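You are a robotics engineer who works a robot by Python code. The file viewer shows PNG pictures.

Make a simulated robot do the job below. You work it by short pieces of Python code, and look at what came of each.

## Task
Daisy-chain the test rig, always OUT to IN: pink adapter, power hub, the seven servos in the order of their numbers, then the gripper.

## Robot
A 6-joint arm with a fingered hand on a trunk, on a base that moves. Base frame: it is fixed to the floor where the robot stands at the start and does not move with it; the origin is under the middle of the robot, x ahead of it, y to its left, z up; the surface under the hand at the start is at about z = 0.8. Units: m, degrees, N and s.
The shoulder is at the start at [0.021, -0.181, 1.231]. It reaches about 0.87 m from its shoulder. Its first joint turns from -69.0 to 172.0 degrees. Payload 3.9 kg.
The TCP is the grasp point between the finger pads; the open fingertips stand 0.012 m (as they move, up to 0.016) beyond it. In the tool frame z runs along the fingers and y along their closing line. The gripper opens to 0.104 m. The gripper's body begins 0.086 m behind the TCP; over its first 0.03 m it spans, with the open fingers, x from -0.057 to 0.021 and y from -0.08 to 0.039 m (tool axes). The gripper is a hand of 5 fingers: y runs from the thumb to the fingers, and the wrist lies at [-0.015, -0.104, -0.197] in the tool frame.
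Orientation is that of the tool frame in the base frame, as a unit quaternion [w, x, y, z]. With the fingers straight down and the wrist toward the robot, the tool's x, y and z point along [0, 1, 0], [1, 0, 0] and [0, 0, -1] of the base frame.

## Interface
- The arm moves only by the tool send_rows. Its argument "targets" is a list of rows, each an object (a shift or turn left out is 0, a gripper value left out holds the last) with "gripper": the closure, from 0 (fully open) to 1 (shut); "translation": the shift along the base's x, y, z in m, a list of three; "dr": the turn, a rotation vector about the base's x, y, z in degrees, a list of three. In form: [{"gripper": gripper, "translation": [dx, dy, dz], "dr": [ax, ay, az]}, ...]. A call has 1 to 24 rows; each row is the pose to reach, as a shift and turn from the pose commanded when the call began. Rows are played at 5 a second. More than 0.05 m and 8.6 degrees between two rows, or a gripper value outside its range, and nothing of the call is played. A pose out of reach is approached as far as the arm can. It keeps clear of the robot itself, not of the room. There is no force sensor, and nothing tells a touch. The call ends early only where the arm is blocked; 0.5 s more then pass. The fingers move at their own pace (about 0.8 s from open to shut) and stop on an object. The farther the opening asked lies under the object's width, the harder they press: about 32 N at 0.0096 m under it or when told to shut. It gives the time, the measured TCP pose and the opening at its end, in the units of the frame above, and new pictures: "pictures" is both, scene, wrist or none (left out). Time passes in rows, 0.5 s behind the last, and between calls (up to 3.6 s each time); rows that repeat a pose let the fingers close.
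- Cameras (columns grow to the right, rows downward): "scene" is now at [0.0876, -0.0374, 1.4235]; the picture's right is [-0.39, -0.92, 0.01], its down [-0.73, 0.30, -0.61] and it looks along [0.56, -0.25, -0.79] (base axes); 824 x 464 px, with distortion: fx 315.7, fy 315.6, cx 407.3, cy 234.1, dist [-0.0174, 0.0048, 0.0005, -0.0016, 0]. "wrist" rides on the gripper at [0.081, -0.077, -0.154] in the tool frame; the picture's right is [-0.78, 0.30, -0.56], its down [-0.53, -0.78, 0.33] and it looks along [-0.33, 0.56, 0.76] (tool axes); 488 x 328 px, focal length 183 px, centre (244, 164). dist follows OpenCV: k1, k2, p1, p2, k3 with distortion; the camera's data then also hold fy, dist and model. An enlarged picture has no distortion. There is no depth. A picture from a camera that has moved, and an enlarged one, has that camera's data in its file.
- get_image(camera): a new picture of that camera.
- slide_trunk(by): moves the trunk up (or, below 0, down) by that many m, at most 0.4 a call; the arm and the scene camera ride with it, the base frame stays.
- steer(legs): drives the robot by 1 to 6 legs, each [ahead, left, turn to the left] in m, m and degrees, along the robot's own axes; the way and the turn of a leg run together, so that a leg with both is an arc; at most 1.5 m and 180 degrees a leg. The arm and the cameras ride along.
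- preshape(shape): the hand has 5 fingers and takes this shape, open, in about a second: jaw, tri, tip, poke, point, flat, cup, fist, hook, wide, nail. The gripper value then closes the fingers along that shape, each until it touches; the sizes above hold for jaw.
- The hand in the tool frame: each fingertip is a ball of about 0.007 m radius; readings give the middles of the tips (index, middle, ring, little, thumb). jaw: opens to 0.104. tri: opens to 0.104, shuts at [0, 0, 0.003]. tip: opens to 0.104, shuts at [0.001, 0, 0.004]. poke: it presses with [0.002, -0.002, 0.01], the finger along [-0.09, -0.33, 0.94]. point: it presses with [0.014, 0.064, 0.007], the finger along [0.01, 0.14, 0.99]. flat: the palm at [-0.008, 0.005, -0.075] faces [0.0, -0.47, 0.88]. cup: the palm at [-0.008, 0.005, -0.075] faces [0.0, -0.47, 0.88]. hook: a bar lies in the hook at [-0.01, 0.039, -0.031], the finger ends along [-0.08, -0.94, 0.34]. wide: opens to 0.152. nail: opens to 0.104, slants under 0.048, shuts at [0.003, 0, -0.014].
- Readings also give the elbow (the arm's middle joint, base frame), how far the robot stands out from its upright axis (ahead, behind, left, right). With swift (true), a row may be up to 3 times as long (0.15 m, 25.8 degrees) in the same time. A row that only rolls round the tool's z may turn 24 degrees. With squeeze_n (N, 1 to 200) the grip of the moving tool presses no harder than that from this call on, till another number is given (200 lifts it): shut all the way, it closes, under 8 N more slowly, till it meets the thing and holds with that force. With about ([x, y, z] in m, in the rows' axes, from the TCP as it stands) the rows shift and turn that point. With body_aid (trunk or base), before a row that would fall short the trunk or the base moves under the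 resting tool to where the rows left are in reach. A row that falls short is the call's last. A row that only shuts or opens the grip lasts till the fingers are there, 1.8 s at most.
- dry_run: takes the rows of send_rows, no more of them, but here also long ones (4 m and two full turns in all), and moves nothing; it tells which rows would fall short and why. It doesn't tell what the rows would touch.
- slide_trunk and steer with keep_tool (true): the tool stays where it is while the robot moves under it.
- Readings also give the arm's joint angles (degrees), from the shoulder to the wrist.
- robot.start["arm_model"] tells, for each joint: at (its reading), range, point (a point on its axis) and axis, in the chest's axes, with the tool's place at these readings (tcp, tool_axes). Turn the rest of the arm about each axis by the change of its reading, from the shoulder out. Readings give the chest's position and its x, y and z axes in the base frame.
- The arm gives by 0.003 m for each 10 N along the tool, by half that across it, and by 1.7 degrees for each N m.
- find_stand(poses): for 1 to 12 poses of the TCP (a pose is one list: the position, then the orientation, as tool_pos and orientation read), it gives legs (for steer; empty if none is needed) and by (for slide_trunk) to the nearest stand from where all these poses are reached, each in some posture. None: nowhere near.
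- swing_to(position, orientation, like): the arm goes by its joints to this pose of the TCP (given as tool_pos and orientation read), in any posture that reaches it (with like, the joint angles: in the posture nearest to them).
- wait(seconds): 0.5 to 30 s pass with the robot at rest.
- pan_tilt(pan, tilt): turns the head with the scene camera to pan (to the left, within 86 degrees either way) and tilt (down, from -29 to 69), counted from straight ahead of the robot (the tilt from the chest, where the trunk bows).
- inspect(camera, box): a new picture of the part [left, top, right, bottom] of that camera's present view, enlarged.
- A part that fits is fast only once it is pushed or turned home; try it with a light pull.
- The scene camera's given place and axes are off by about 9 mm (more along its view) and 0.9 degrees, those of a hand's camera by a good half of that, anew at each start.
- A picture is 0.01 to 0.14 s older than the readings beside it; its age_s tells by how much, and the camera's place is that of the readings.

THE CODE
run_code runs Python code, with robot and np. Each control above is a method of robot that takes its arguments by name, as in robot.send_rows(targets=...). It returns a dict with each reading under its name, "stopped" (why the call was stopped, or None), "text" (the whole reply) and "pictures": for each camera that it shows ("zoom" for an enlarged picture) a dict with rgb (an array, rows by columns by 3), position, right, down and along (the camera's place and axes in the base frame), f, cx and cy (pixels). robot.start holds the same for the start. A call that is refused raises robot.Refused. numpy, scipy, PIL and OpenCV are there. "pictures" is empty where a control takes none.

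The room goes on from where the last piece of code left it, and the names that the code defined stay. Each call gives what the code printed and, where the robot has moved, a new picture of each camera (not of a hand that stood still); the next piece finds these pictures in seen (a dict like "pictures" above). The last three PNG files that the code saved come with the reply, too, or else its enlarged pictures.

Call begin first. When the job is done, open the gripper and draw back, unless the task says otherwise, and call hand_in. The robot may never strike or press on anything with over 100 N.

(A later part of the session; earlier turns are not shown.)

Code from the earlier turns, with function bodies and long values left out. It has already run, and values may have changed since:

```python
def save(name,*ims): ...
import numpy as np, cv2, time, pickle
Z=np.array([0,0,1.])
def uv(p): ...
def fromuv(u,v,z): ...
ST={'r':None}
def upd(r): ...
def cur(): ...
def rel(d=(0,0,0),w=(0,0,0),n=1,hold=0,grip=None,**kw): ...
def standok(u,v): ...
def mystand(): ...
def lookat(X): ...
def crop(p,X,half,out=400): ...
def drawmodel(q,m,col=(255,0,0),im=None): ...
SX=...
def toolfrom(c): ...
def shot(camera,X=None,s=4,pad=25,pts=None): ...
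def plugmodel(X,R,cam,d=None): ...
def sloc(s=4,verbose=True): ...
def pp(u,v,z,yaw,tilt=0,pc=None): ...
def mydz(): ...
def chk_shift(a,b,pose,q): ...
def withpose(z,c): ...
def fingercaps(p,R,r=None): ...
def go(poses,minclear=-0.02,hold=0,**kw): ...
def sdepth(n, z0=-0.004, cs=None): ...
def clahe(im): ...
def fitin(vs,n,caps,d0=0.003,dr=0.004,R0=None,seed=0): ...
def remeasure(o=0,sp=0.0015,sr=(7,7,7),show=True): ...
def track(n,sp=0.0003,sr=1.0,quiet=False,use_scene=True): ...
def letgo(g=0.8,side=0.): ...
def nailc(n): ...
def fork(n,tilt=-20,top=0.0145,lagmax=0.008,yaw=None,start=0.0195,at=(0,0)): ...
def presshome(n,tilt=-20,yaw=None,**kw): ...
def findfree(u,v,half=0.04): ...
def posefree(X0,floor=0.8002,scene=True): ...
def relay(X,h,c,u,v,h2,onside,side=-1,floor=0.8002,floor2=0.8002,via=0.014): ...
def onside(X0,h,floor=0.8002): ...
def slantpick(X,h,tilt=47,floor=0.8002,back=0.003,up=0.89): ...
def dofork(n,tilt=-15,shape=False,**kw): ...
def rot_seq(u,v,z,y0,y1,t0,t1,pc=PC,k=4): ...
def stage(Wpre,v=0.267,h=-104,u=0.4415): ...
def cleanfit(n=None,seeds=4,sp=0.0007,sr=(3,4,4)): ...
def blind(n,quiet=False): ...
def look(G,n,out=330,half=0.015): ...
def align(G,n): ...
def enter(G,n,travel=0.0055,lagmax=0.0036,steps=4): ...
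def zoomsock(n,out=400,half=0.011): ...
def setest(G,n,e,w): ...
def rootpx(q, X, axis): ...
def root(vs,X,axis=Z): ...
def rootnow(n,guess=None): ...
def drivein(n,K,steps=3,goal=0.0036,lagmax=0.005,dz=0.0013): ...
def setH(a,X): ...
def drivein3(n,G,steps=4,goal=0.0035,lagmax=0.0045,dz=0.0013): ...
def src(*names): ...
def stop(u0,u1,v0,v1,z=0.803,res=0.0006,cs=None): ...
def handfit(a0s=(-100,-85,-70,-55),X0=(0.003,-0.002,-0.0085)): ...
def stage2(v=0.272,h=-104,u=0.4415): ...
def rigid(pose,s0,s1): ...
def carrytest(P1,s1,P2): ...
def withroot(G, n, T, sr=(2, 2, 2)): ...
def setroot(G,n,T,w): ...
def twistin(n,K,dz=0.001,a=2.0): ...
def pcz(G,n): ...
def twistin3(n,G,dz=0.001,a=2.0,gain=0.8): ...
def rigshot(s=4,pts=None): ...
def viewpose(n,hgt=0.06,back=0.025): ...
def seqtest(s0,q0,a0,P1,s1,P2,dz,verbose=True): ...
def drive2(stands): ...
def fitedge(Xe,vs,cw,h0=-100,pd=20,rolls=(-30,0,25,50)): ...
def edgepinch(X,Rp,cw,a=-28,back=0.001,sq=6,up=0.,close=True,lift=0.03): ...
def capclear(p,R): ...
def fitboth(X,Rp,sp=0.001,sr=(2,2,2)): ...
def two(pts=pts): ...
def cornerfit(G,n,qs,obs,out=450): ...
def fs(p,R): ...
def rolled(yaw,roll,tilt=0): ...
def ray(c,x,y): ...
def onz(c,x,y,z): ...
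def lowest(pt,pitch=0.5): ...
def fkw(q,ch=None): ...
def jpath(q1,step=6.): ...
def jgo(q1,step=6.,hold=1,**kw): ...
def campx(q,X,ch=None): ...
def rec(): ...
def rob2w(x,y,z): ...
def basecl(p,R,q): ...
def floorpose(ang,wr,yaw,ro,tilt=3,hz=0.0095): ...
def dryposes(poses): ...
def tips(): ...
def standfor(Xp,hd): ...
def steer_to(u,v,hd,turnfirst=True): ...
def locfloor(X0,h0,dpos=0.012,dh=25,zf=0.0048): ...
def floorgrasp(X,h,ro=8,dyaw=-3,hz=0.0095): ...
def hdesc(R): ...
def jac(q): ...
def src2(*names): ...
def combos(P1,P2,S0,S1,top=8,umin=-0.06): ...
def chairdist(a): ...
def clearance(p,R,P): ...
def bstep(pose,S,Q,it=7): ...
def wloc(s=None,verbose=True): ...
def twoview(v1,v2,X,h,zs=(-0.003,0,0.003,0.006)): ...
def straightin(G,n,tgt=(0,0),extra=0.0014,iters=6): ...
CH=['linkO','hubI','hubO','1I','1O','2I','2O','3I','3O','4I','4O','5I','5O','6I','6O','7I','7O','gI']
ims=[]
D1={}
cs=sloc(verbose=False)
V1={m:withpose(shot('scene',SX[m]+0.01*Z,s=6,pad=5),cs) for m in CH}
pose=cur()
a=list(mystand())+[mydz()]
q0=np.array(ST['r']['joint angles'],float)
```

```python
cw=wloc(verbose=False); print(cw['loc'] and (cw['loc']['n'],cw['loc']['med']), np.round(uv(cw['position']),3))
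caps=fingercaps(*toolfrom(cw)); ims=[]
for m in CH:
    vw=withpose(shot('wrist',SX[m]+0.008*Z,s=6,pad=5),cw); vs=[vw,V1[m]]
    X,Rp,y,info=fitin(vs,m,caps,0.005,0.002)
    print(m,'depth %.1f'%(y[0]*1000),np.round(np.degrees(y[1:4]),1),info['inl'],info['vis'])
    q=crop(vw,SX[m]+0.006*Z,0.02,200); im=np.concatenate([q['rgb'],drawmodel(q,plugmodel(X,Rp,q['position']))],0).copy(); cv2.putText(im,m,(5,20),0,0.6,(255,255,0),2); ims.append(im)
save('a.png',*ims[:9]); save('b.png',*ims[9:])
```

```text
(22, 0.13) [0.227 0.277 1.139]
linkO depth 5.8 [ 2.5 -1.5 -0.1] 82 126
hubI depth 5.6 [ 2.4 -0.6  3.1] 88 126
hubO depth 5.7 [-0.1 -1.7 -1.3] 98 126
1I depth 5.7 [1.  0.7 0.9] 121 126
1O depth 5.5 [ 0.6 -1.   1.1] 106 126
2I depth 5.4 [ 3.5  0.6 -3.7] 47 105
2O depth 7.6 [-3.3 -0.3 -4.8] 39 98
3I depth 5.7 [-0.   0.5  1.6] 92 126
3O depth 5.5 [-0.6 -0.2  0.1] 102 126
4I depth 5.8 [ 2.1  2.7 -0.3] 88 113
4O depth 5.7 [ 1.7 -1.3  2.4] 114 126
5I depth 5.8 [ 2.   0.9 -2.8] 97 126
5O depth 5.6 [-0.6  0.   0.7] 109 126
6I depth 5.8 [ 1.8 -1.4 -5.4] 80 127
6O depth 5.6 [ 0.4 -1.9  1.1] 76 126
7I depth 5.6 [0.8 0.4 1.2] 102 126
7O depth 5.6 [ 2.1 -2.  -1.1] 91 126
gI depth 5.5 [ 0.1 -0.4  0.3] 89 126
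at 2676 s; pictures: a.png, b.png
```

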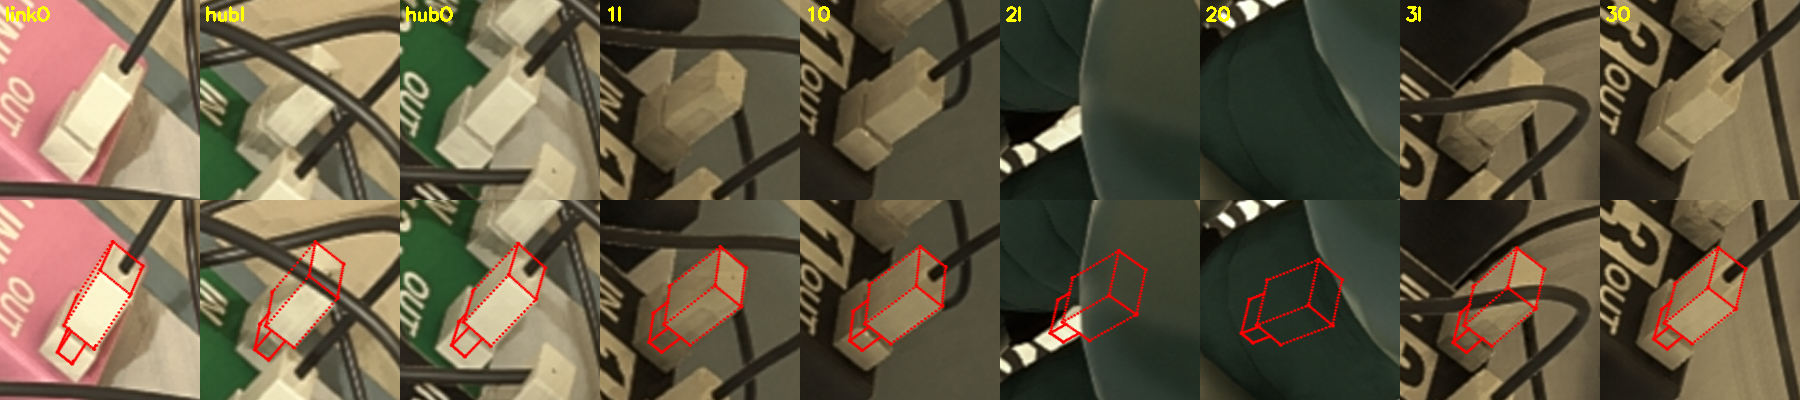

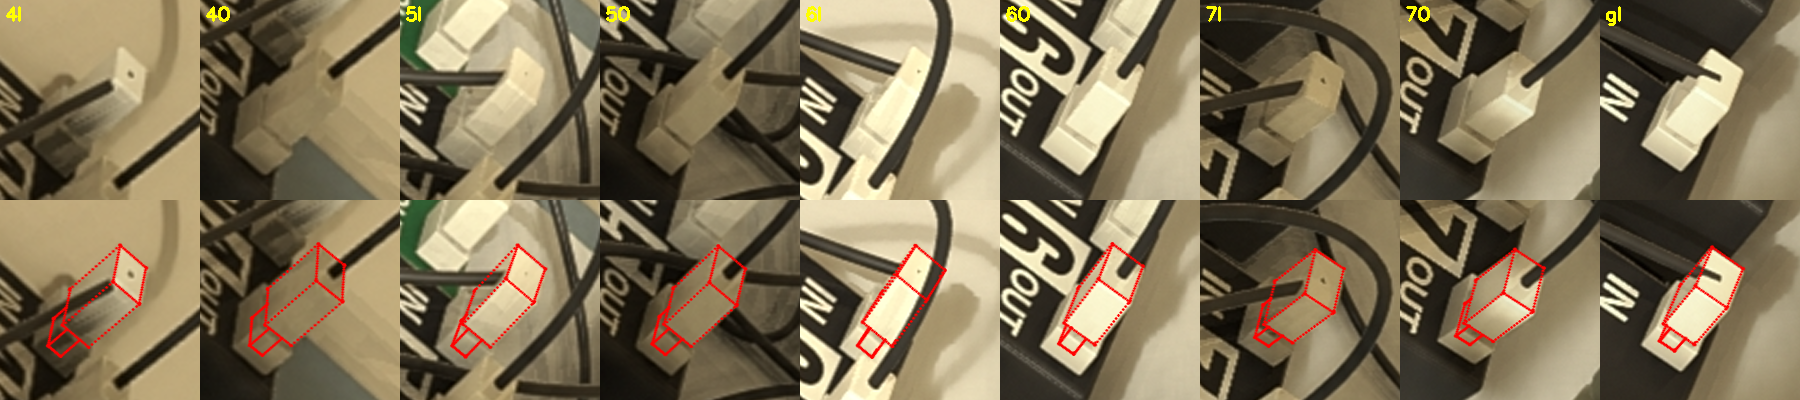

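```python
go([pp(0.2,0.27,1.0,140,5)],m0=12)
lookat(fromuv(-0.18,0.42,0.84))
cw=wloc(verbose=False); cs=sloc(verbose=False); print(cw['loc'] and (cw['loc']['n'],cw['loc']['med']), np.round(uv(cw['position']),3))
caps=fingercaps(*toolfrom(cw)); ims=[]
for m in ['2I','2O','7I','7O','gI']:
    vw=withpose(shot('wrist',SX[m]+0.008*Z,s=6,pad=5),cw); vs=[vw,withpose(shot('scene',SX[m]+0.008*Z,s=6,pad=5),cs)]
    X,Rp,y,info=fitin(vs,m,caps,0.005,0.002)
    print(m,'depth %.1f'%(y[0]*1000),np.round(np.degrees(y[1:4]),1),info['inl'],info['vis'])
    q=crop(vw,SX[m]+0.006*Z,0.02,240); im=np.concatenate([q['rgb'],drawmodel(q,plugmodel(X,Rp,q['position']))],0).copy(); cv2.putText(im,m,(5,20),0,0.6,(255,255,0),2); ims.append(im)
save('a.png',*ims)
```

```text
route [('shift', (0.28, -0.28, 30.0, 0.1)), ('move', 0, 4, 28)] end q [10, 24, 0, 115, 30, -86, -9] (0.216, 'thumb-table')
stand (0.281, -0.28, 30.0) 0.097 tool moved mm [-0.3  3.7 -0.6] J [35.9, 24.6, 0.0, 79.3, 49.5, -89.9, -43.7]
(24, 0.14) [0.22  0.154 1.133]
2I depth 5.4 [ 4.   0.6 -3.5] 100 126
2O depth 5.3 [ 4.9  3.6 -5.4] 90 126
7I depth 5.3 [ 3.3 -0.7 -1.4] 85 126
7O depth 5.7 [ 2.5 -2.2 -1.3] 80 120
gI depth 5.7 [0.  0.5 0.2] 107 126
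at 2681 s; pictures: scene, wrist, a.png
```

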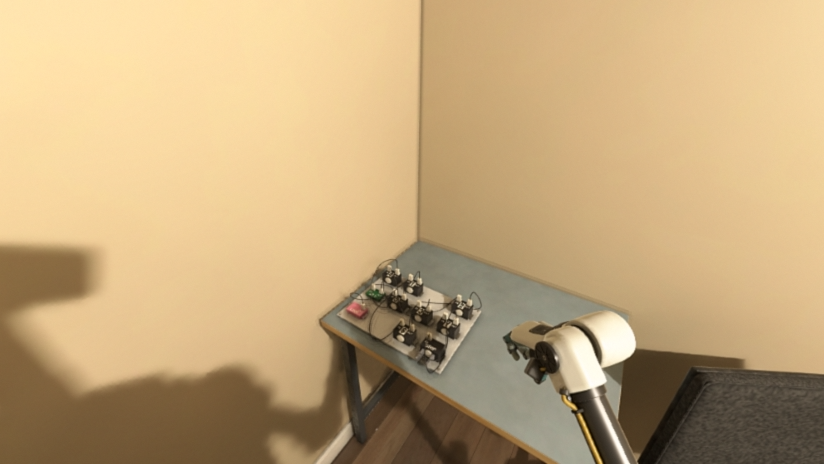

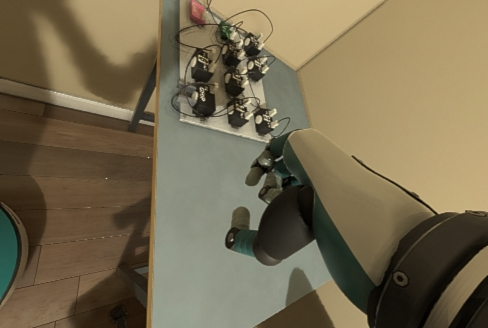

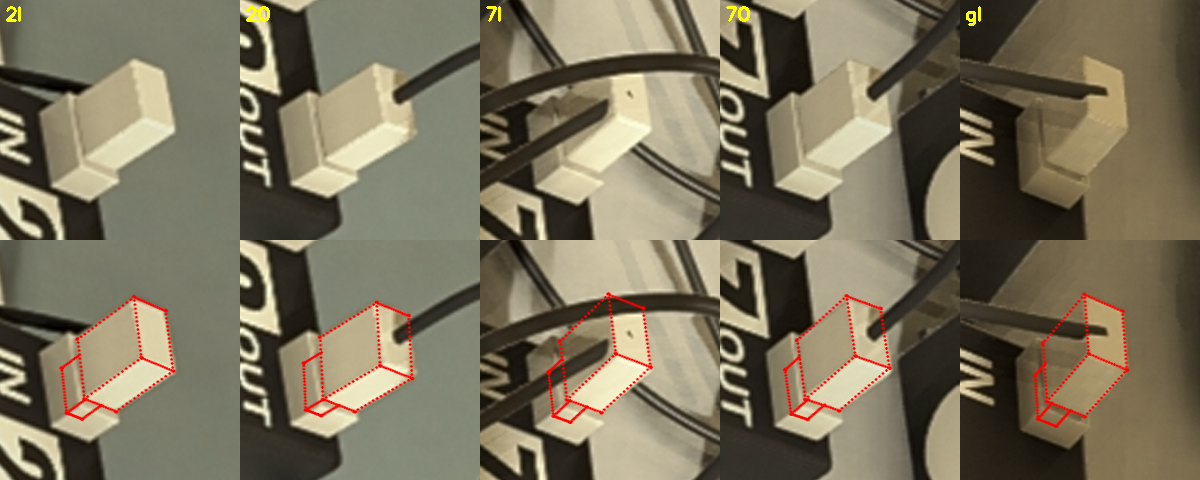

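```python
go([pp(0.12,0.45,0.97,145,0),pp(0.07,0.56,0.93,145,0)],m0=12)
lookat(fromuv(-0.12,0.45,0.84))
cw=wloc(verbose=False); cs=sloc(verbose=False); print(cw['loc'] and (cw['loc']['n'],cw['loc']['med']), np.round(uv(cw['position']),3))
caps=fingercaps(*toolfrom(cw)); ims=[]
for m in ['2I','2O','7I','7O','3O']:
    vw=withpose(shot('wrist',SX[m]+0.008*Z,s=6,pad=5),cw); vs=[vw,withpose(shot('scene',SX[m]+0.008*Z,s=6,pad=5),cs)]
    X,Rp,y,info=fitin(vs,m,caps,0.005,0.002)
    print(m,'depth %.1f'%(y[0]*1000),np.round(np.degrees(y[1:4]),1),info['inl'],info['vis'])
    q=crop(vw,SX[m]+0.005*Z,0.016,320); im=np.concatenate([clahe(q['rgb']),drawmodel(q,plugmodel(X,Rp,q['position']))],0).copy(); cv2.putText(im,m,(5,20),0,0.6,(255,255,0),2); ims.append(im)
save('a.png',*ims)
```

```text
route [('move', 0, 5, 29), ('shift', (0.24, -0.16, 40.0, 0.1)), ('move', 5, 12, 44)] end q [39, 29, 0, 54, 42, -65, -35] (0.11, 'index-2O')
stand (0.239, -0.164, 40.1) 0.096 tool moved mm [ 0.5 -0.5 -0.2] J [-5.2, 49.7, 0.0, 117.0, 44.4, -65.6, 7.4]
(12, 0.07) [0.102 0.459 1.069]
2I depth 5.8 [ 1.  -1.7 -0.7] 76 126
2O depth 6.2 [ 0.8 -0.8 -1.5] 79 120
7I depth 5.8 [0.9 0.2 0.5] 91 126
7O depth 5.6 [ 0.9 -0.2 -2.5] 96 126
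3O depth 5.6 [ 0.2 -1.1 -2.4] 93 126
at 2689 s; pictures: scene, wrist, a.png
```

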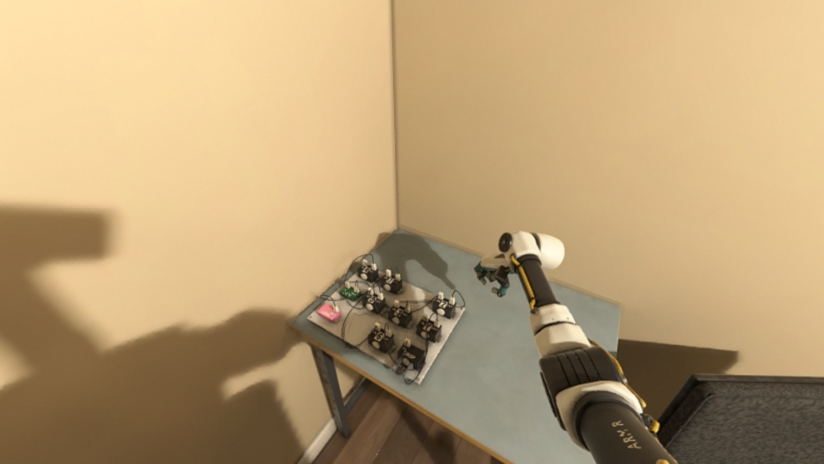

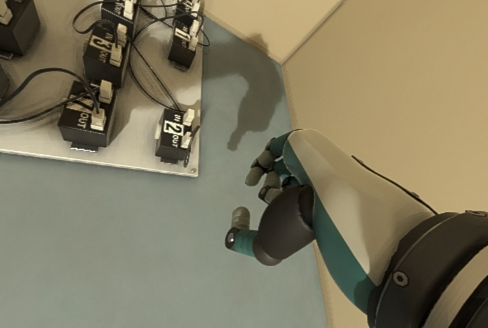

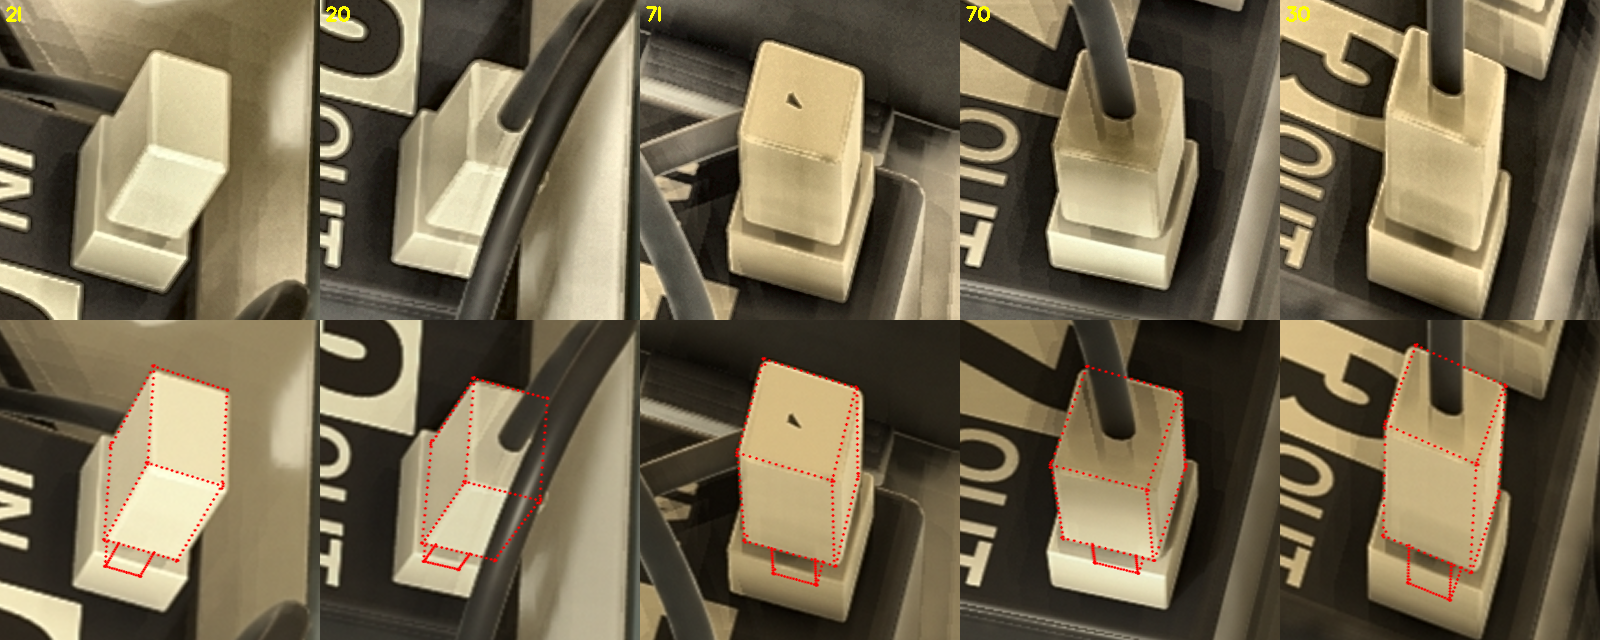

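```python
go([pp(0.14,0.47,1.0,145,0),pp(0.25,0.33,1.03,150,0)],m0=12)
r=rel(0*Z,grip=0.0,hold=5); print(r['grip_width'],r['stopped'])
r=upd(robot.wait(seconds=3))
lookat(fromuv(-0.18,0.42,0.84))
save('a.png',shot('scene',pts=[fromuv(-0.40,0.28,0.8),fromuv(0.03,0.24,0.8),fromuv(0.03,0.58,0.85),fromuv(-0.36,0.54,0.95)],s=3.4,pad=5)['rgb'])
save('b.png',shot('scene',pts=[fromuv(-0.38,0.33,0.8),fromuv(-0.16,0.36,0.8),fromuv(-0.18,0.56,0.88),fromuv(-0.36,0.54,0.95)],s=5.5,pad=5)['rgb'])
save('c.png',shot('wrist',pts=[fromuv(-0.40,0.28,0.8),fromuv(0.03,0.24,0.8),fromuv(0.03,0.58,0.85),fromuv(-0.36,0.54,0.95)],s=2.3,pad=5)['rgb'])
print(mystand(),np.round(uv(cur()[0]),3))
```

```text
route [('move', 0, 5, 23), ('shift', (0.24, -0.28, 30.0, 0.1)), ('move', 5, 12, 33)] end q [7, 56, 0, 105, 70, -70, -17] (0.123, 'index-2O')
stand (0.237, -0.279, 29.5) 0.097 tool moved mm [-1.9 -5.6 -0.6] J [52.8, 24.7, 0.0, 48.4, 39.4, -75.3, -41.9]
0.092 None
(0.237, -0.278, 29.5) [0.251 0.33  1.017]
at 2708 s; pictures: scene, wrist, a.png, b.png, c.png
```

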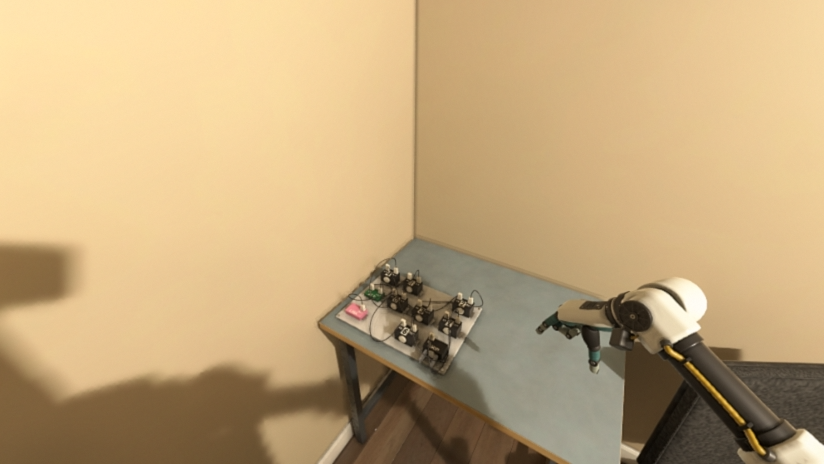

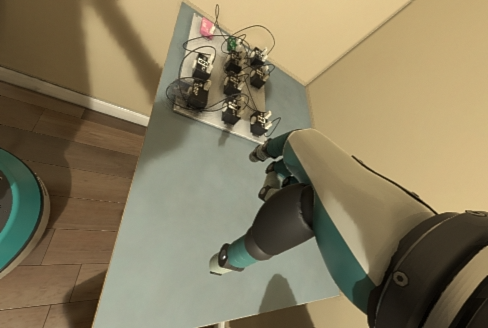

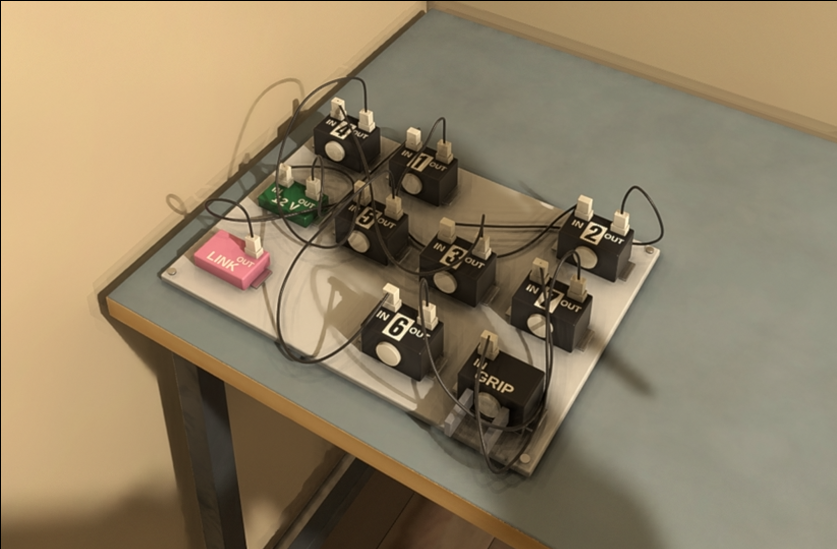

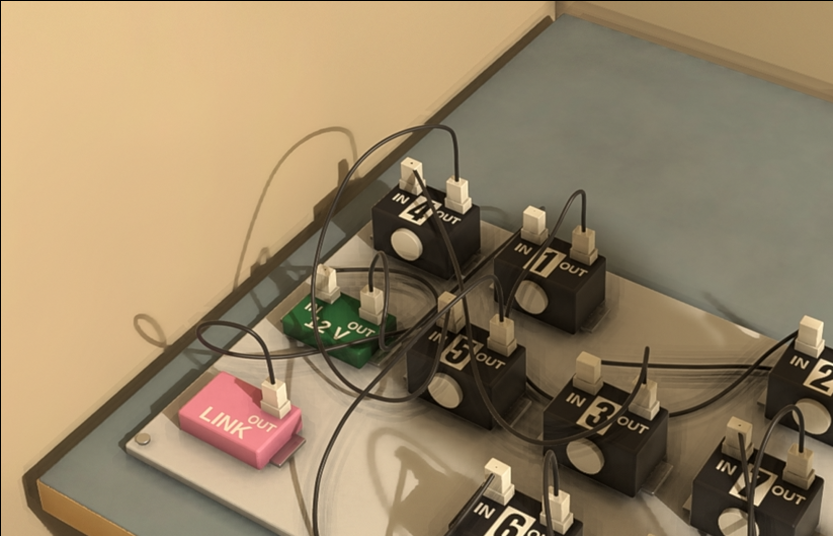

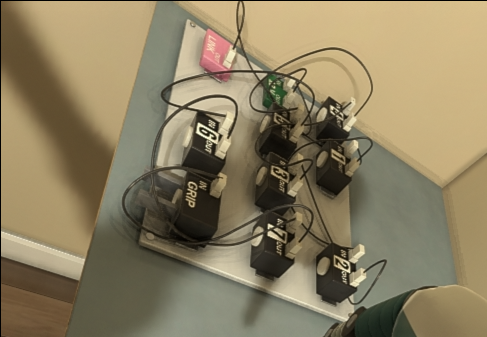

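Request:
hand_in()

```text
Handed in.
```

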